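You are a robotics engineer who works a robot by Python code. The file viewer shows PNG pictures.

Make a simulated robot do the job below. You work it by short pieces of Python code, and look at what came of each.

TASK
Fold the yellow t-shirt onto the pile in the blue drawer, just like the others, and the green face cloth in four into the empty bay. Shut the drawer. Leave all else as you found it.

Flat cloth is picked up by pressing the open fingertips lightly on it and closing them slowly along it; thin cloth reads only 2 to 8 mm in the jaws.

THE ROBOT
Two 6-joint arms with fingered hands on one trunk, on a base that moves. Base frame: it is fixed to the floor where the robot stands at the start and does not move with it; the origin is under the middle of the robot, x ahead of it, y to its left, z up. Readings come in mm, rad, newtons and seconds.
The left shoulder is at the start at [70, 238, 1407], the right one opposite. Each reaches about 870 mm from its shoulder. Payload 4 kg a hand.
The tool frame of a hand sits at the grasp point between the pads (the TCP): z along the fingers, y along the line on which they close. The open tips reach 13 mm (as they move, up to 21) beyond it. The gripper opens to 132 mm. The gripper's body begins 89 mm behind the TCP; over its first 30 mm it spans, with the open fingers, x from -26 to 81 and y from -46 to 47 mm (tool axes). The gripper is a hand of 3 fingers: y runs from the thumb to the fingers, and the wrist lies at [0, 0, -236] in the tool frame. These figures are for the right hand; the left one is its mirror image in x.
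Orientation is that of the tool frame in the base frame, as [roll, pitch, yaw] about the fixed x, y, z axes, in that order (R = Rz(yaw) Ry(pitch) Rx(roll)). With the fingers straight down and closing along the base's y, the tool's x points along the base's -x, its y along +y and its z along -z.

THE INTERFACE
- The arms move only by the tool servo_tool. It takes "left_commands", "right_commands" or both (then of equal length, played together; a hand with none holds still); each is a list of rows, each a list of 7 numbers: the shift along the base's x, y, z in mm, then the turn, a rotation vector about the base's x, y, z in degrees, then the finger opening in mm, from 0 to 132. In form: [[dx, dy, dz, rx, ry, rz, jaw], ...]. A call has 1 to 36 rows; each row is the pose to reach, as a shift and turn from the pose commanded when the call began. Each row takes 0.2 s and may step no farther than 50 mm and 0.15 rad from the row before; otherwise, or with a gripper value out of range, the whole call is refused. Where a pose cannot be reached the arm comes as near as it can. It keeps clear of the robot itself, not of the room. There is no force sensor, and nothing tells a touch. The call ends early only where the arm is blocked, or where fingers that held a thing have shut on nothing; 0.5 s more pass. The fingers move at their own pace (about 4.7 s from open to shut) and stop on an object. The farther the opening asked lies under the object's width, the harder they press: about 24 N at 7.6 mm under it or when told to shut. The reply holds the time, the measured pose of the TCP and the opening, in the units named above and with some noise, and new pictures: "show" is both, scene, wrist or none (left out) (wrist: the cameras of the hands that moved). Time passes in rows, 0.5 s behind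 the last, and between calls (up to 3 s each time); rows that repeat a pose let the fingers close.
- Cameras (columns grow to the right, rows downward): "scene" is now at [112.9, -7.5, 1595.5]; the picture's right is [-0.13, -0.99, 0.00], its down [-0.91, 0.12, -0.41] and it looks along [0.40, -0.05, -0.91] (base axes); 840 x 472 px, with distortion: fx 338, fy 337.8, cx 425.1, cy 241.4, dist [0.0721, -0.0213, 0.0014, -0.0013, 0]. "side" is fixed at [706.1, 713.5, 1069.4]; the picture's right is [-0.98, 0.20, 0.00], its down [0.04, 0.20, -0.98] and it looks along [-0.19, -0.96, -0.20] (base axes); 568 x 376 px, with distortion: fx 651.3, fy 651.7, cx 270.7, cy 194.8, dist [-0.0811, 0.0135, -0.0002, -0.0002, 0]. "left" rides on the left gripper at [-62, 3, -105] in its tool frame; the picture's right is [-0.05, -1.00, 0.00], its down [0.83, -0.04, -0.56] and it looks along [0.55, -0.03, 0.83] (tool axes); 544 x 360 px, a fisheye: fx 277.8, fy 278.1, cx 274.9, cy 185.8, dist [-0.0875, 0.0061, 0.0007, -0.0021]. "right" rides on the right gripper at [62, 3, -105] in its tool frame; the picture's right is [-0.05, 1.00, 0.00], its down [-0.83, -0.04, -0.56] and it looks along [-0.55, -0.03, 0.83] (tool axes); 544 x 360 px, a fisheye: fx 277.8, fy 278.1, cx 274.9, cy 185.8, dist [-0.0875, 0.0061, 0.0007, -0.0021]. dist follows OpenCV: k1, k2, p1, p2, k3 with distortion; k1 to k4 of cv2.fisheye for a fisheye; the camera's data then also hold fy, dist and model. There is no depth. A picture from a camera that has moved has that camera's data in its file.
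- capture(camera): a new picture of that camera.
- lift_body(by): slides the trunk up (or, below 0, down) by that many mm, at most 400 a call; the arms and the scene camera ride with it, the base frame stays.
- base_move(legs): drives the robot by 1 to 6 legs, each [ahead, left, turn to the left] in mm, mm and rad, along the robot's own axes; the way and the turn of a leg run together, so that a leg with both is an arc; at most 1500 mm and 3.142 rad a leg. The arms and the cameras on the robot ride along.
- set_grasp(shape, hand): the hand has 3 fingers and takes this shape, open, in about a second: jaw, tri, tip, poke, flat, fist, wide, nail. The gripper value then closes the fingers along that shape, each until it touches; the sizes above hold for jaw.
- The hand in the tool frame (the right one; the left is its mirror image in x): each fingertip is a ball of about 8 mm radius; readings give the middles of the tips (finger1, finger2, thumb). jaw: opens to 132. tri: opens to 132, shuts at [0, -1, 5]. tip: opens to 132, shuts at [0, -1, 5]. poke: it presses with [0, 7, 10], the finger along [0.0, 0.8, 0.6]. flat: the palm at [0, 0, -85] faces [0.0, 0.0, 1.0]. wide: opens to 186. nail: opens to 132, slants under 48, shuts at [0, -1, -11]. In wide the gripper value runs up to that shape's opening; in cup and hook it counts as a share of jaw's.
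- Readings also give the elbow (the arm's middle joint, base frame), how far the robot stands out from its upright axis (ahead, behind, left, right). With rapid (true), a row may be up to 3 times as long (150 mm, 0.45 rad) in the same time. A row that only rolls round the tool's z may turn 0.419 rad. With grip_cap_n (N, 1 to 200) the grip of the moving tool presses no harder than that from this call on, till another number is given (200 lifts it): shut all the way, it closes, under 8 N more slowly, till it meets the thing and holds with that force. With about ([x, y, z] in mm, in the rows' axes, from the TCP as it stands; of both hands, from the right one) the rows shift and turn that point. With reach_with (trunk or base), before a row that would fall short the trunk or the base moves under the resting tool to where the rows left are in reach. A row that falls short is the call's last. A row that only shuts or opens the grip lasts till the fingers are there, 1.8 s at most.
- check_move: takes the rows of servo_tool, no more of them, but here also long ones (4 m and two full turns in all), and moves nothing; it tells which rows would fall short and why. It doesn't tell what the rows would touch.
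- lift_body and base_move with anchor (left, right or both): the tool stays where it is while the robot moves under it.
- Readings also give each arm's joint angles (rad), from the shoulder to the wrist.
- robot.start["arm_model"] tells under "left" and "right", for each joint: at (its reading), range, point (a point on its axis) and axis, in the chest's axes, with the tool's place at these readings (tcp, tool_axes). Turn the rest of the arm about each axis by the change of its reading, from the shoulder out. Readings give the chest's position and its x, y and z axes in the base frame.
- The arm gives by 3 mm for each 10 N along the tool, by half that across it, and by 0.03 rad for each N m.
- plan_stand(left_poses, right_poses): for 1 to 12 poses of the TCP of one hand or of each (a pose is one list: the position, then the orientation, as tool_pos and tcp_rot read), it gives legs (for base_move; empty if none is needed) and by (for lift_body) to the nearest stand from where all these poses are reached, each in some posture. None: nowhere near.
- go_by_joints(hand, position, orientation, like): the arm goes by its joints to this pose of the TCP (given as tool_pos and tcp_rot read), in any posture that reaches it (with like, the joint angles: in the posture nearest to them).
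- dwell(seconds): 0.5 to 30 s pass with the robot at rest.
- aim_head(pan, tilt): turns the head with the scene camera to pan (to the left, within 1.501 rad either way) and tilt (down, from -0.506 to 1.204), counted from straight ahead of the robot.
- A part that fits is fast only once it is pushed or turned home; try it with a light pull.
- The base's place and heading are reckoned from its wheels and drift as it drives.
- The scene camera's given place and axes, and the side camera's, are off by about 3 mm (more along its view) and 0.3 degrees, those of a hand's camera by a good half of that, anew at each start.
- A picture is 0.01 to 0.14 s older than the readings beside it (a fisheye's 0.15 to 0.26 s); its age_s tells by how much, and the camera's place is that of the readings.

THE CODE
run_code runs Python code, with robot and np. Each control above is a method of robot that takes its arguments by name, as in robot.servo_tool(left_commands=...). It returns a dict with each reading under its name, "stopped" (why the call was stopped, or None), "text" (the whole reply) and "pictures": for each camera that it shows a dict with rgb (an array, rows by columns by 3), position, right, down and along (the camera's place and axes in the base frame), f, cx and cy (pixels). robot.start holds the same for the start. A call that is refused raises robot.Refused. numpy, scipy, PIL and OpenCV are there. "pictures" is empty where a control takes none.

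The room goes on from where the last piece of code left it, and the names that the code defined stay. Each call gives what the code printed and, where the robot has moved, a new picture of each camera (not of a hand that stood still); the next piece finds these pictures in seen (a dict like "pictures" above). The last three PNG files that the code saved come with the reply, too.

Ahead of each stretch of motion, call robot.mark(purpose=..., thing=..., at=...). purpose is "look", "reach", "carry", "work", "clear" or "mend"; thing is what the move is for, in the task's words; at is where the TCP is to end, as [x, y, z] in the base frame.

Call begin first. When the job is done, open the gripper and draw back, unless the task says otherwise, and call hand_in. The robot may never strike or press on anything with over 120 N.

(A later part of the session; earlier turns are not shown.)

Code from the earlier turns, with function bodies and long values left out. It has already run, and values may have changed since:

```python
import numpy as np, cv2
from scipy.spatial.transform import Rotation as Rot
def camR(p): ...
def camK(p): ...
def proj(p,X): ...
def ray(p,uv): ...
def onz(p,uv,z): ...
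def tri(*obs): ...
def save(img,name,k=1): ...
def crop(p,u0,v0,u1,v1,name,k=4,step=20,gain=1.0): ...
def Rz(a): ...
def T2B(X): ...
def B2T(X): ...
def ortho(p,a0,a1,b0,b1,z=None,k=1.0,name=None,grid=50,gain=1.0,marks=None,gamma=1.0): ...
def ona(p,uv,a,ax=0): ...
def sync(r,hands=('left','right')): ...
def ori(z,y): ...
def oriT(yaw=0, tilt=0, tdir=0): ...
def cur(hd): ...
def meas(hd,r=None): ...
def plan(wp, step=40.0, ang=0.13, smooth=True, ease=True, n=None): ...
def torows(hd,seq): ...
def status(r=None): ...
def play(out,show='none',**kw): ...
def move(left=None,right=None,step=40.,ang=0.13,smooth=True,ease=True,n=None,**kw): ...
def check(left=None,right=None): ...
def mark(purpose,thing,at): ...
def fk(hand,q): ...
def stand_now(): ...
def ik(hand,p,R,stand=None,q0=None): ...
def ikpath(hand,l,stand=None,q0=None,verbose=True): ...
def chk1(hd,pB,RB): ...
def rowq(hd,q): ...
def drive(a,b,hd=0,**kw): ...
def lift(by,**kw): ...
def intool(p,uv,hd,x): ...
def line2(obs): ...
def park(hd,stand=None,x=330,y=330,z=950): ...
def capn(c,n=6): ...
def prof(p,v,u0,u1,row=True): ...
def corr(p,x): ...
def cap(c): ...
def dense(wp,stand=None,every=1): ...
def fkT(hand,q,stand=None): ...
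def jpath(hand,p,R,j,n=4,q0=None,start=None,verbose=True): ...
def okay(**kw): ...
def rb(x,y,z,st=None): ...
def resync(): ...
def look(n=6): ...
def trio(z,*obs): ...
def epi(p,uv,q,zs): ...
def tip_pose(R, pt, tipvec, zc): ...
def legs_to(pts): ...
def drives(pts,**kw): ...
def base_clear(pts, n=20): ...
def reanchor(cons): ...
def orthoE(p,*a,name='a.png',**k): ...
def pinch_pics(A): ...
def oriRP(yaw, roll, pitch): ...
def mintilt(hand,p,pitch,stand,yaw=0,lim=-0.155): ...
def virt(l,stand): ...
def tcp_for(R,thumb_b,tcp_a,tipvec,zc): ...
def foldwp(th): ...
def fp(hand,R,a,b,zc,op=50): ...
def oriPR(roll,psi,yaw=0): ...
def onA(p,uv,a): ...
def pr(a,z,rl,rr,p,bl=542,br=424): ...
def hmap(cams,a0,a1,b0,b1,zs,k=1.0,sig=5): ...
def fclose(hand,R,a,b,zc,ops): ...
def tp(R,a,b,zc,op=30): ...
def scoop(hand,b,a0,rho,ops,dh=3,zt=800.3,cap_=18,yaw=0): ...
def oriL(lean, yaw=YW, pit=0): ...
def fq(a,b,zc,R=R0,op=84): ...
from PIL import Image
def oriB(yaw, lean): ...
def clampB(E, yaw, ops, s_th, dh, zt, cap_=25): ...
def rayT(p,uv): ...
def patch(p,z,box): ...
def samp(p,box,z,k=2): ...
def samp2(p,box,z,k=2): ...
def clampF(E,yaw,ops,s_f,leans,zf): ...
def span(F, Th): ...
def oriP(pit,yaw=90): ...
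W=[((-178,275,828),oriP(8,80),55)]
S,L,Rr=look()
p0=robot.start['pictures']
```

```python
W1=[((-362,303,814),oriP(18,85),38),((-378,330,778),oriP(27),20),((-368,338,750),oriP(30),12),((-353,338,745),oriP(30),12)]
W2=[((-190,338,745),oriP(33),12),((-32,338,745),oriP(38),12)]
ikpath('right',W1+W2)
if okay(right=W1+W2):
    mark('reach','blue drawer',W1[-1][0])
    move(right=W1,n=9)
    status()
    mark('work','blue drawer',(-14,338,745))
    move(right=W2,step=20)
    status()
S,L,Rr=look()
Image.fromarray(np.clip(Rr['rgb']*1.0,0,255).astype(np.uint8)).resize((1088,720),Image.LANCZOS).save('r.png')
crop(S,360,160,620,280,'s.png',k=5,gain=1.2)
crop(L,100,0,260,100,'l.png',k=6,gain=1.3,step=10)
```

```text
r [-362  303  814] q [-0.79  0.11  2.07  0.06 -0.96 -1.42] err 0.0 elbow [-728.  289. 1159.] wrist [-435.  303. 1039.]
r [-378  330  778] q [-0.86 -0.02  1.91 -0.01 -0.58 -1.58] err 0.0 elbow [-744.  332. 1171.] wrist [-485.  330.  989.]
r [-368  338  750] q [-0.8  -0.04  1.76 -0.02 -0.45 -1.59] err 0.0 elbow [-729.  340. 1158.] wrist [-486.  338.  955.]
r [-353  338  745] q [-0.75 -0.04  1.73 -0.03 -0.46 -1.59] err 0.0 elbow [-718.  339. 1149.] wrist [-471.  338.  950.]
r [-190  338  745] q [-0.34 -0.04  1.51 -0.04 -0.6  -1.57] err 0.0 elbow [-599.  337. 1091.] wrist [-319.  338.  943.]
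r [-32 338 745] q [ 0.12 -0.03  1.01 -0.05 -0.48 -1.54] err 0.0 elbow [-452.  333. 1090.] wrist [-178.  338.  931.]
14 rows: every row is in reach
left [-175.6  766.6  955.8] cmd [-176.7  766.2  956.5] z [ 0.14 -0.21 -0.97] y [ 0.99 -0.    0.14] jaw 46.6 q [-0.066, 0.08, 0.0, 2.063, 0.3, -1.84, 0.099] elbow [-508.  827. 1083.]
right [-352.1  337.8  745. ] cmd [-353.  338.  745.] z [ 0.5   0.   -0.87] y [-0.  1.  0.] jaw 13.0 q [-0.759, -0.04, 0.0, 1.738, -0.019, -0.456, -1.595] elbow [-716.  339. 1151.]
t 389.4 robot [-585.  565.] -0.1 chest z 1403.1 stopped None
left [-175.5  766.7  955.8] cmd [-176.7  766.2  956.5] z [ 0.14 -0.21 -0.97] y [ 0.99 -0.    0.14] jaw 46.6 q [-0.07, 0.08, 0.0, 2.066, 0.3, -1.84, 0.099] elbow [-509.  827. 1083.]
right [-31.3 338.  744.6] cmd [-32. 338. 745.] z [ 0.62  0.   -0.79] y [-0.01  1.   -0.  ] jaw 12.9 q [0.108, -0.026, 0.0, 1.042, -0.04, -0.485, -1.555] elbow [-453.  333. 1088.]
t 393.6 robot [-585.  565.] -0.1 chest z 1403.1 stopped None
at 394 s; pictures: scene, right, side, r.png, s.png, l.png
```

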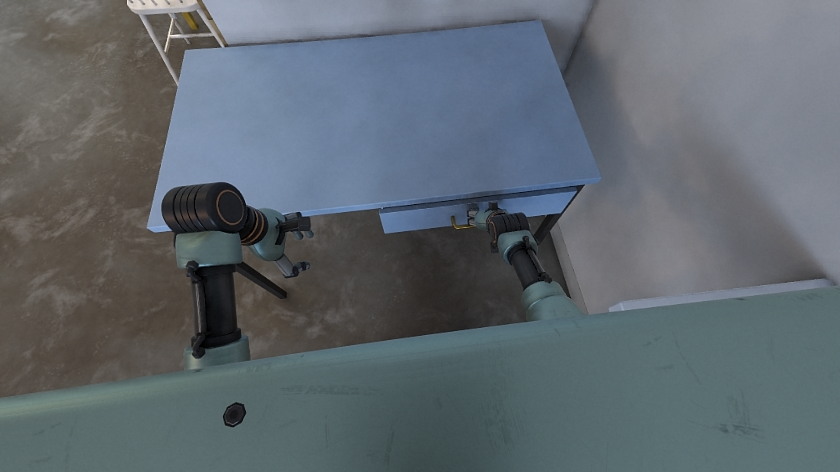

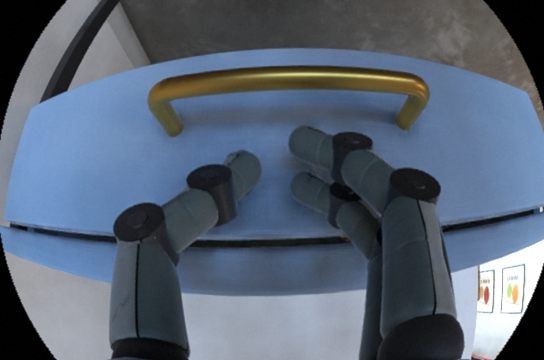

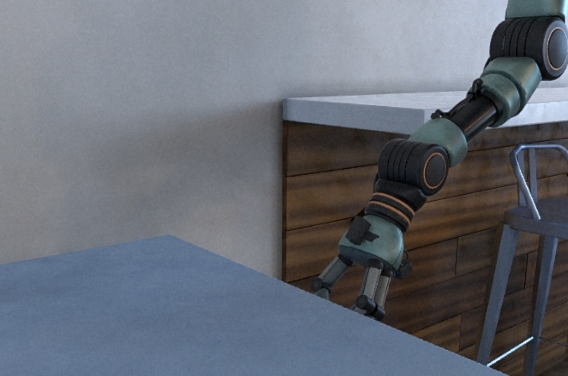

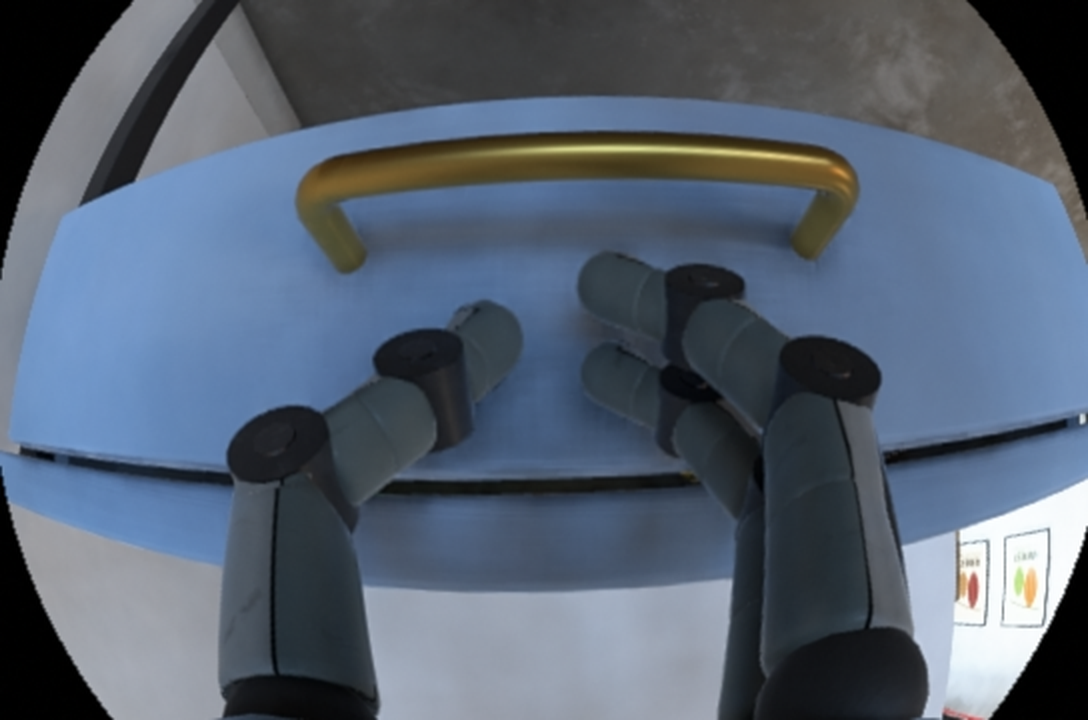

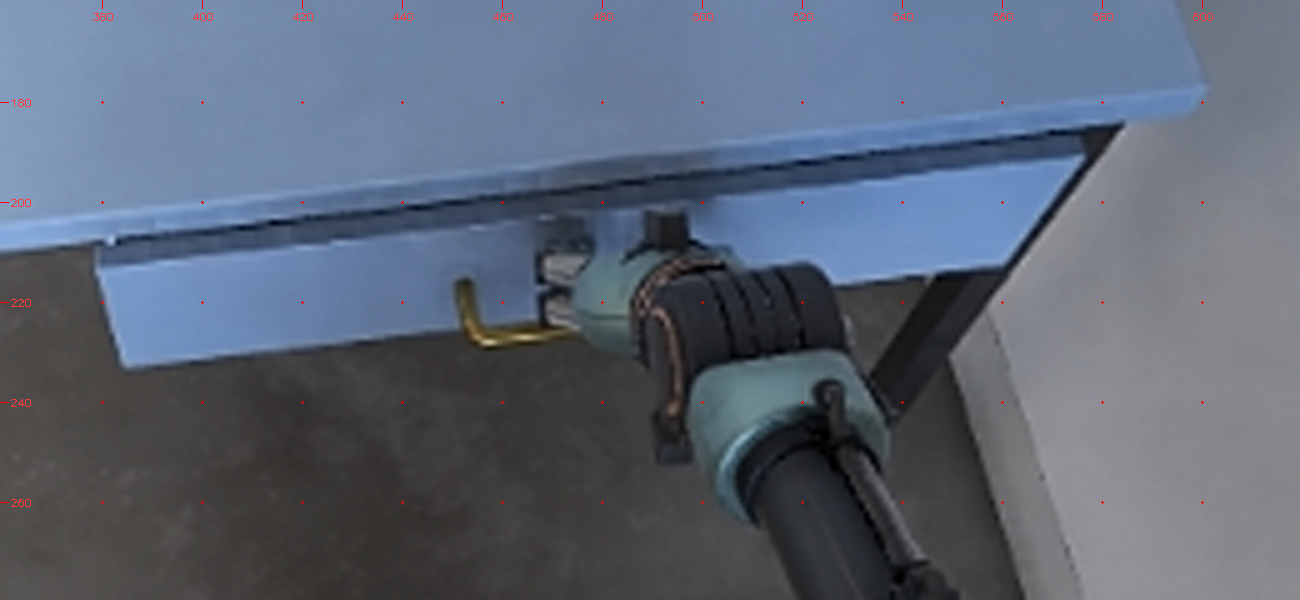

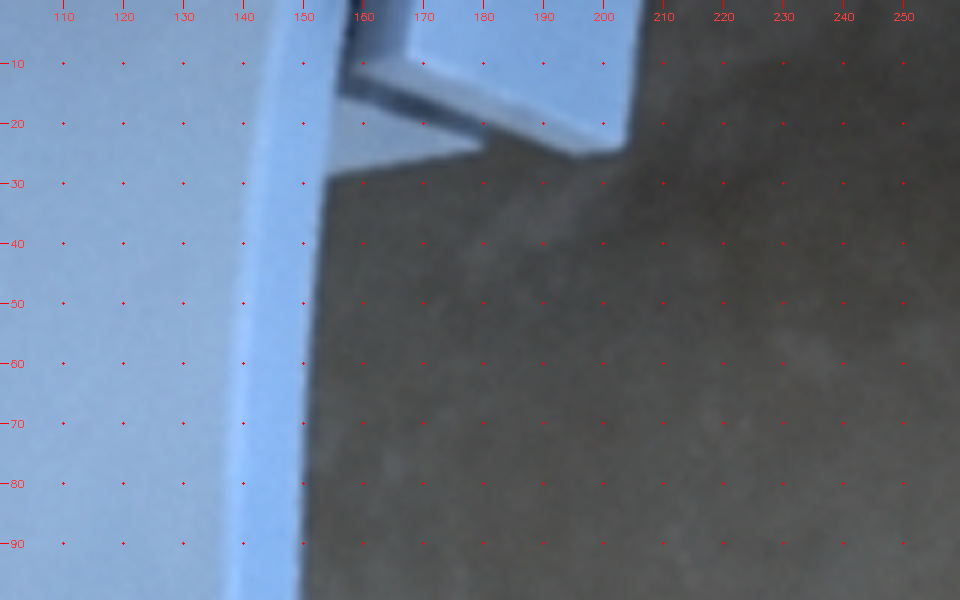

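```python
R=oriP(38)
play({'right':[((a,338,745),R,12) for a in (-26,-20,-15.5,-12.5,-11)]})
status()
S,L,Rr=look()
Image.fromarray(np.clip(Rr['rgb']*1.0,0,255).astype(np.uint8)).resize((1088,720),Image.LANCZOS).save('r.png')
crop(S,360,160,620,280,'s.png',k=5,gain=1.2)
crop(L,100,0,260,100,'l.png',k=6,gain=1.3,step=10)
```

```text
left [-176.7  767.   956. ] cmd [-176.7  766.2  956.5] z [ 0.14 -0.21 -0.97] y [ 0.99 -0.    0.14] jaw 46.6 q [-0.068, 0.08, 0.0, 2.065, 0.3, -1.84, 0.099] elbow [-509.  827. 1083.]
right [-14.2 339.1 743.9] cmd [-11. 338. 745.] z [ 0.61  0.   -0.79] y [-0.01  1.   -0.  ] jaw 13.2 q [0.182, -0.024, 0.0, 0.944, -0.037, -0.466, -1.557] elbow [-431.  333. 1094.]
t 394.9 robot [-585.  565.] -0.1 chest z 1403.3 stopped None
at 395 s; pictures: scene, right, side, r.png, s.png, l.png
```

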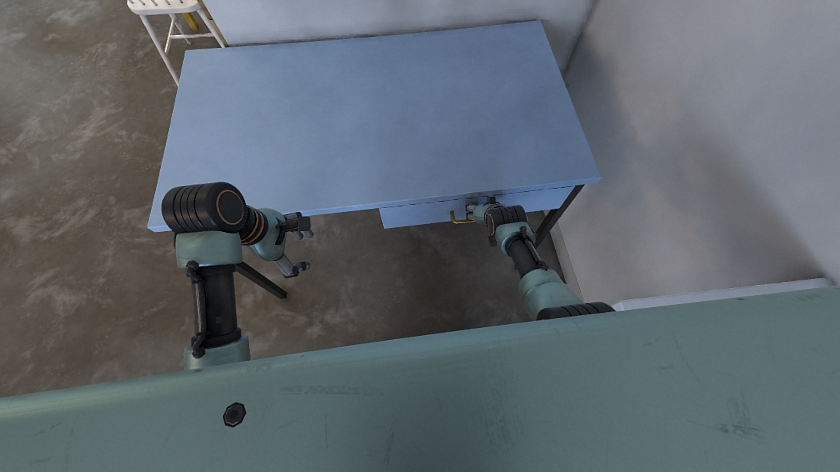

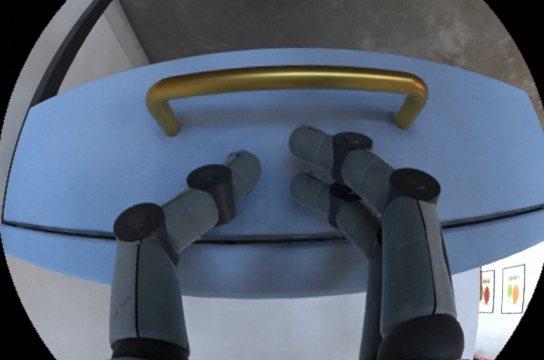

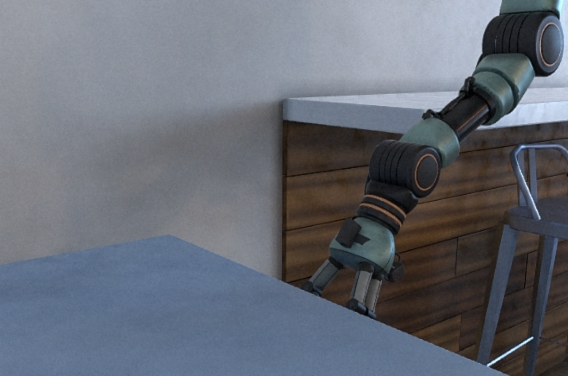

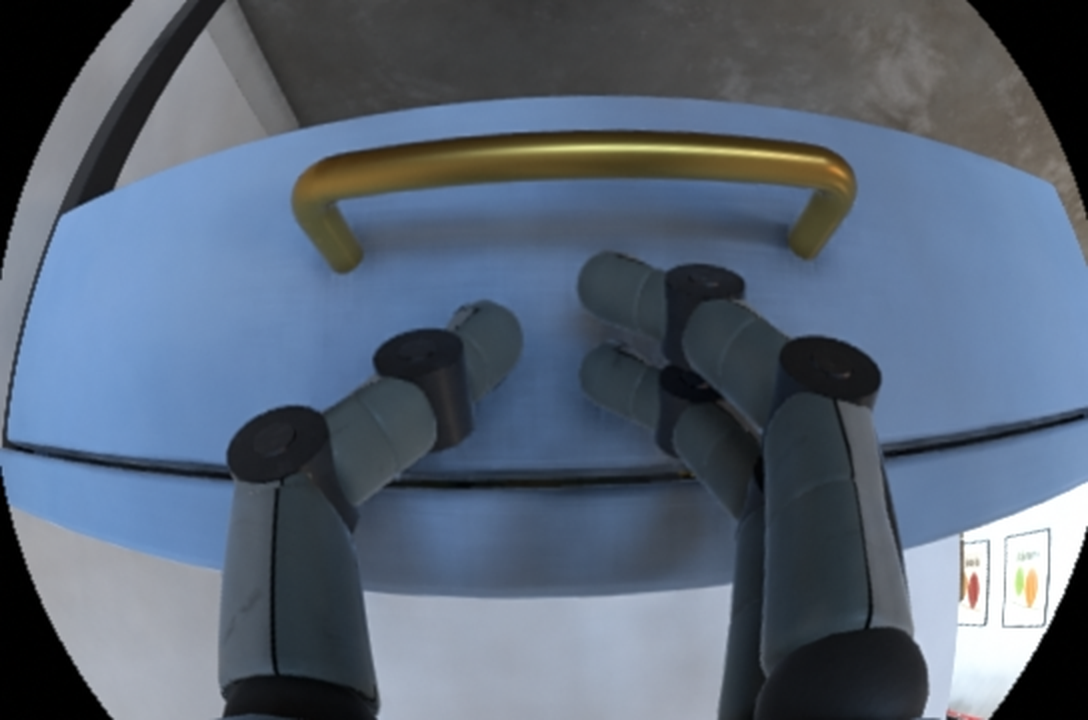

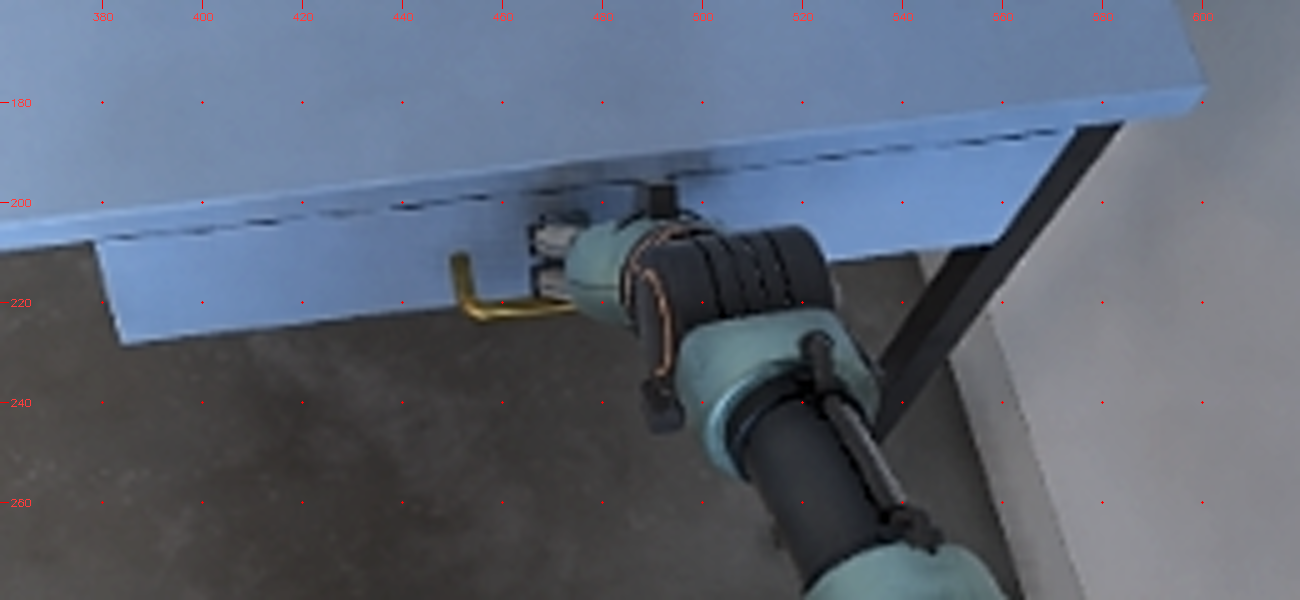

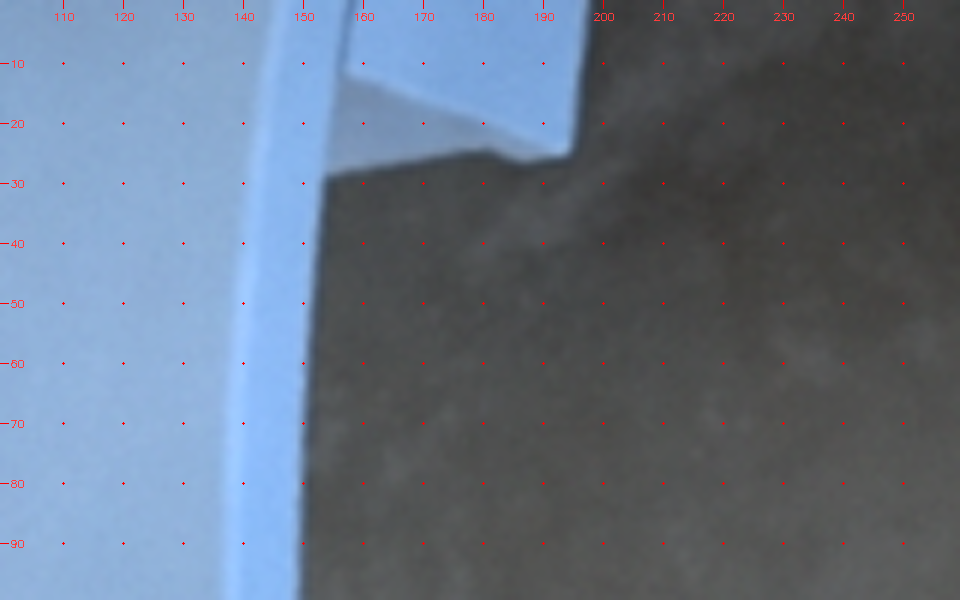

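```python
W=[((-45,338,760),oriP(36),22),((-110,332,805),oriP(28),48),((-175,325,850),oriP(18),72)]
if okay(right=W):
    mark('clear','blue drawer',W[-1][0])
    move(right=W,n=11)
    status()
S,L,Rr=look()
crop(S,360,160,620,280,'s.png',k=5,gain=1.2)
crop(L,100,0,260,100,'l.png',k=6,gain=1.3,step=10)
```

```text
6 rows: every row is in reach
left [-175.2  766.7  955.7] cmd [-176.7  766.2  956.5] z [ 0.14 -0.21 -0.97] y [ 0.99 -0.    0.14] jaw 46.6 q [-0.068, 0.08, 0.0, 2.065, 0.3, -1.84, 0.099] elbow [-509.  827. 1083.]
right [-173.5  325.1  849.4] cmd [-175.  325.  850.] z [ 0.3  -0.   -0.95] y [-0.  1. -0.] jaw 70.6 q [-0.236, -0.002, 0.0, 1.871, -0.002, -1.325, -1.576] elbow [-563.  327. 1085.]
t 397.5 robot [-585.  565.] -0.1 chest z 1403.1 stopped None
at 397 s; pictures: scene, right, side, s.png, l.png
```

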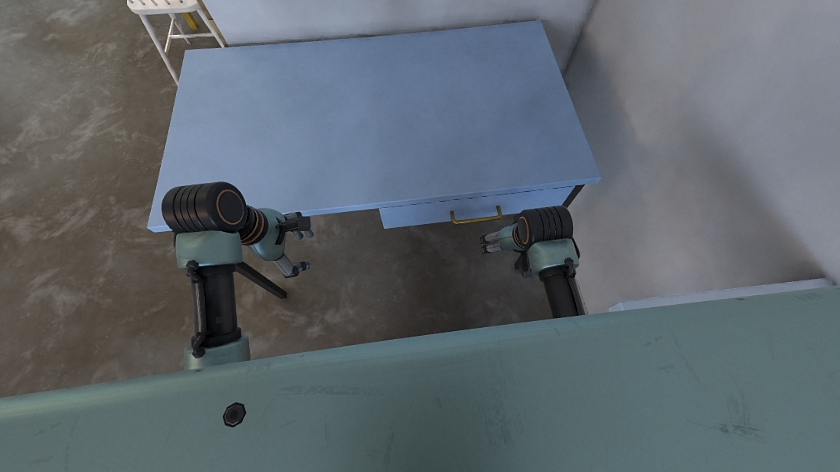

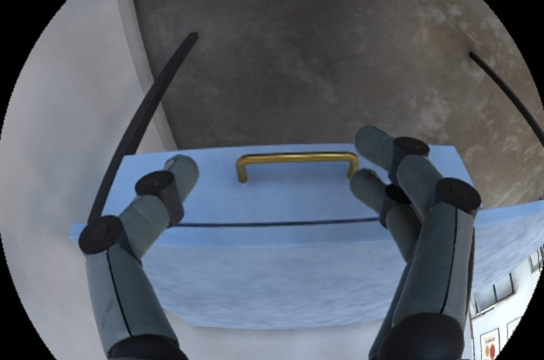

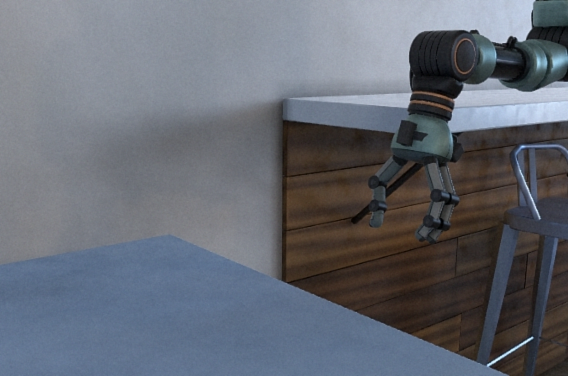

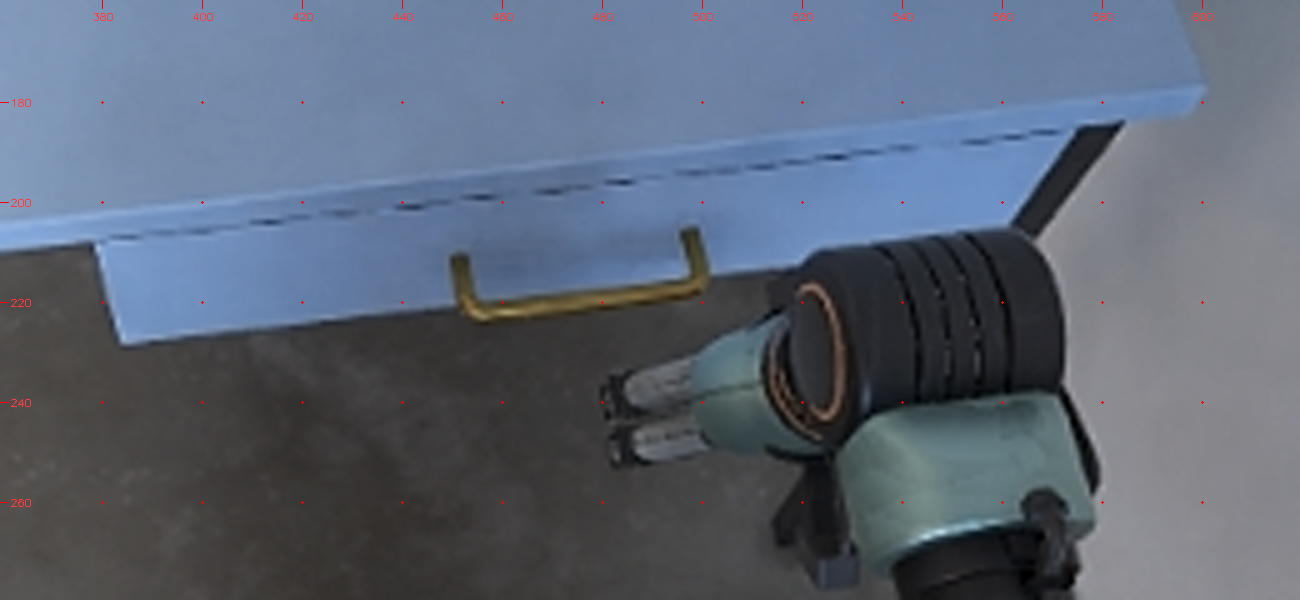

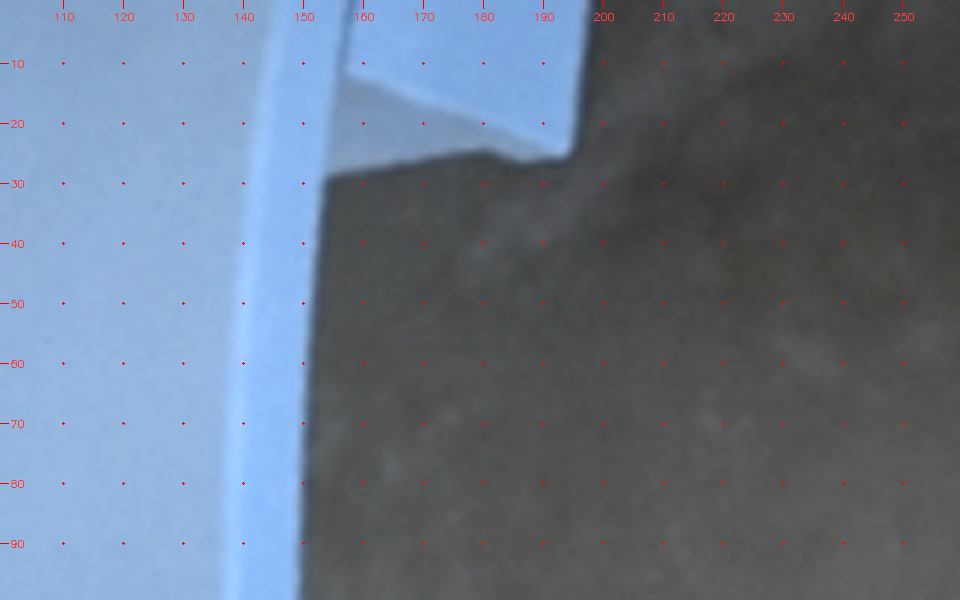

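Request:
hand_in()

```text
Handed in.
```

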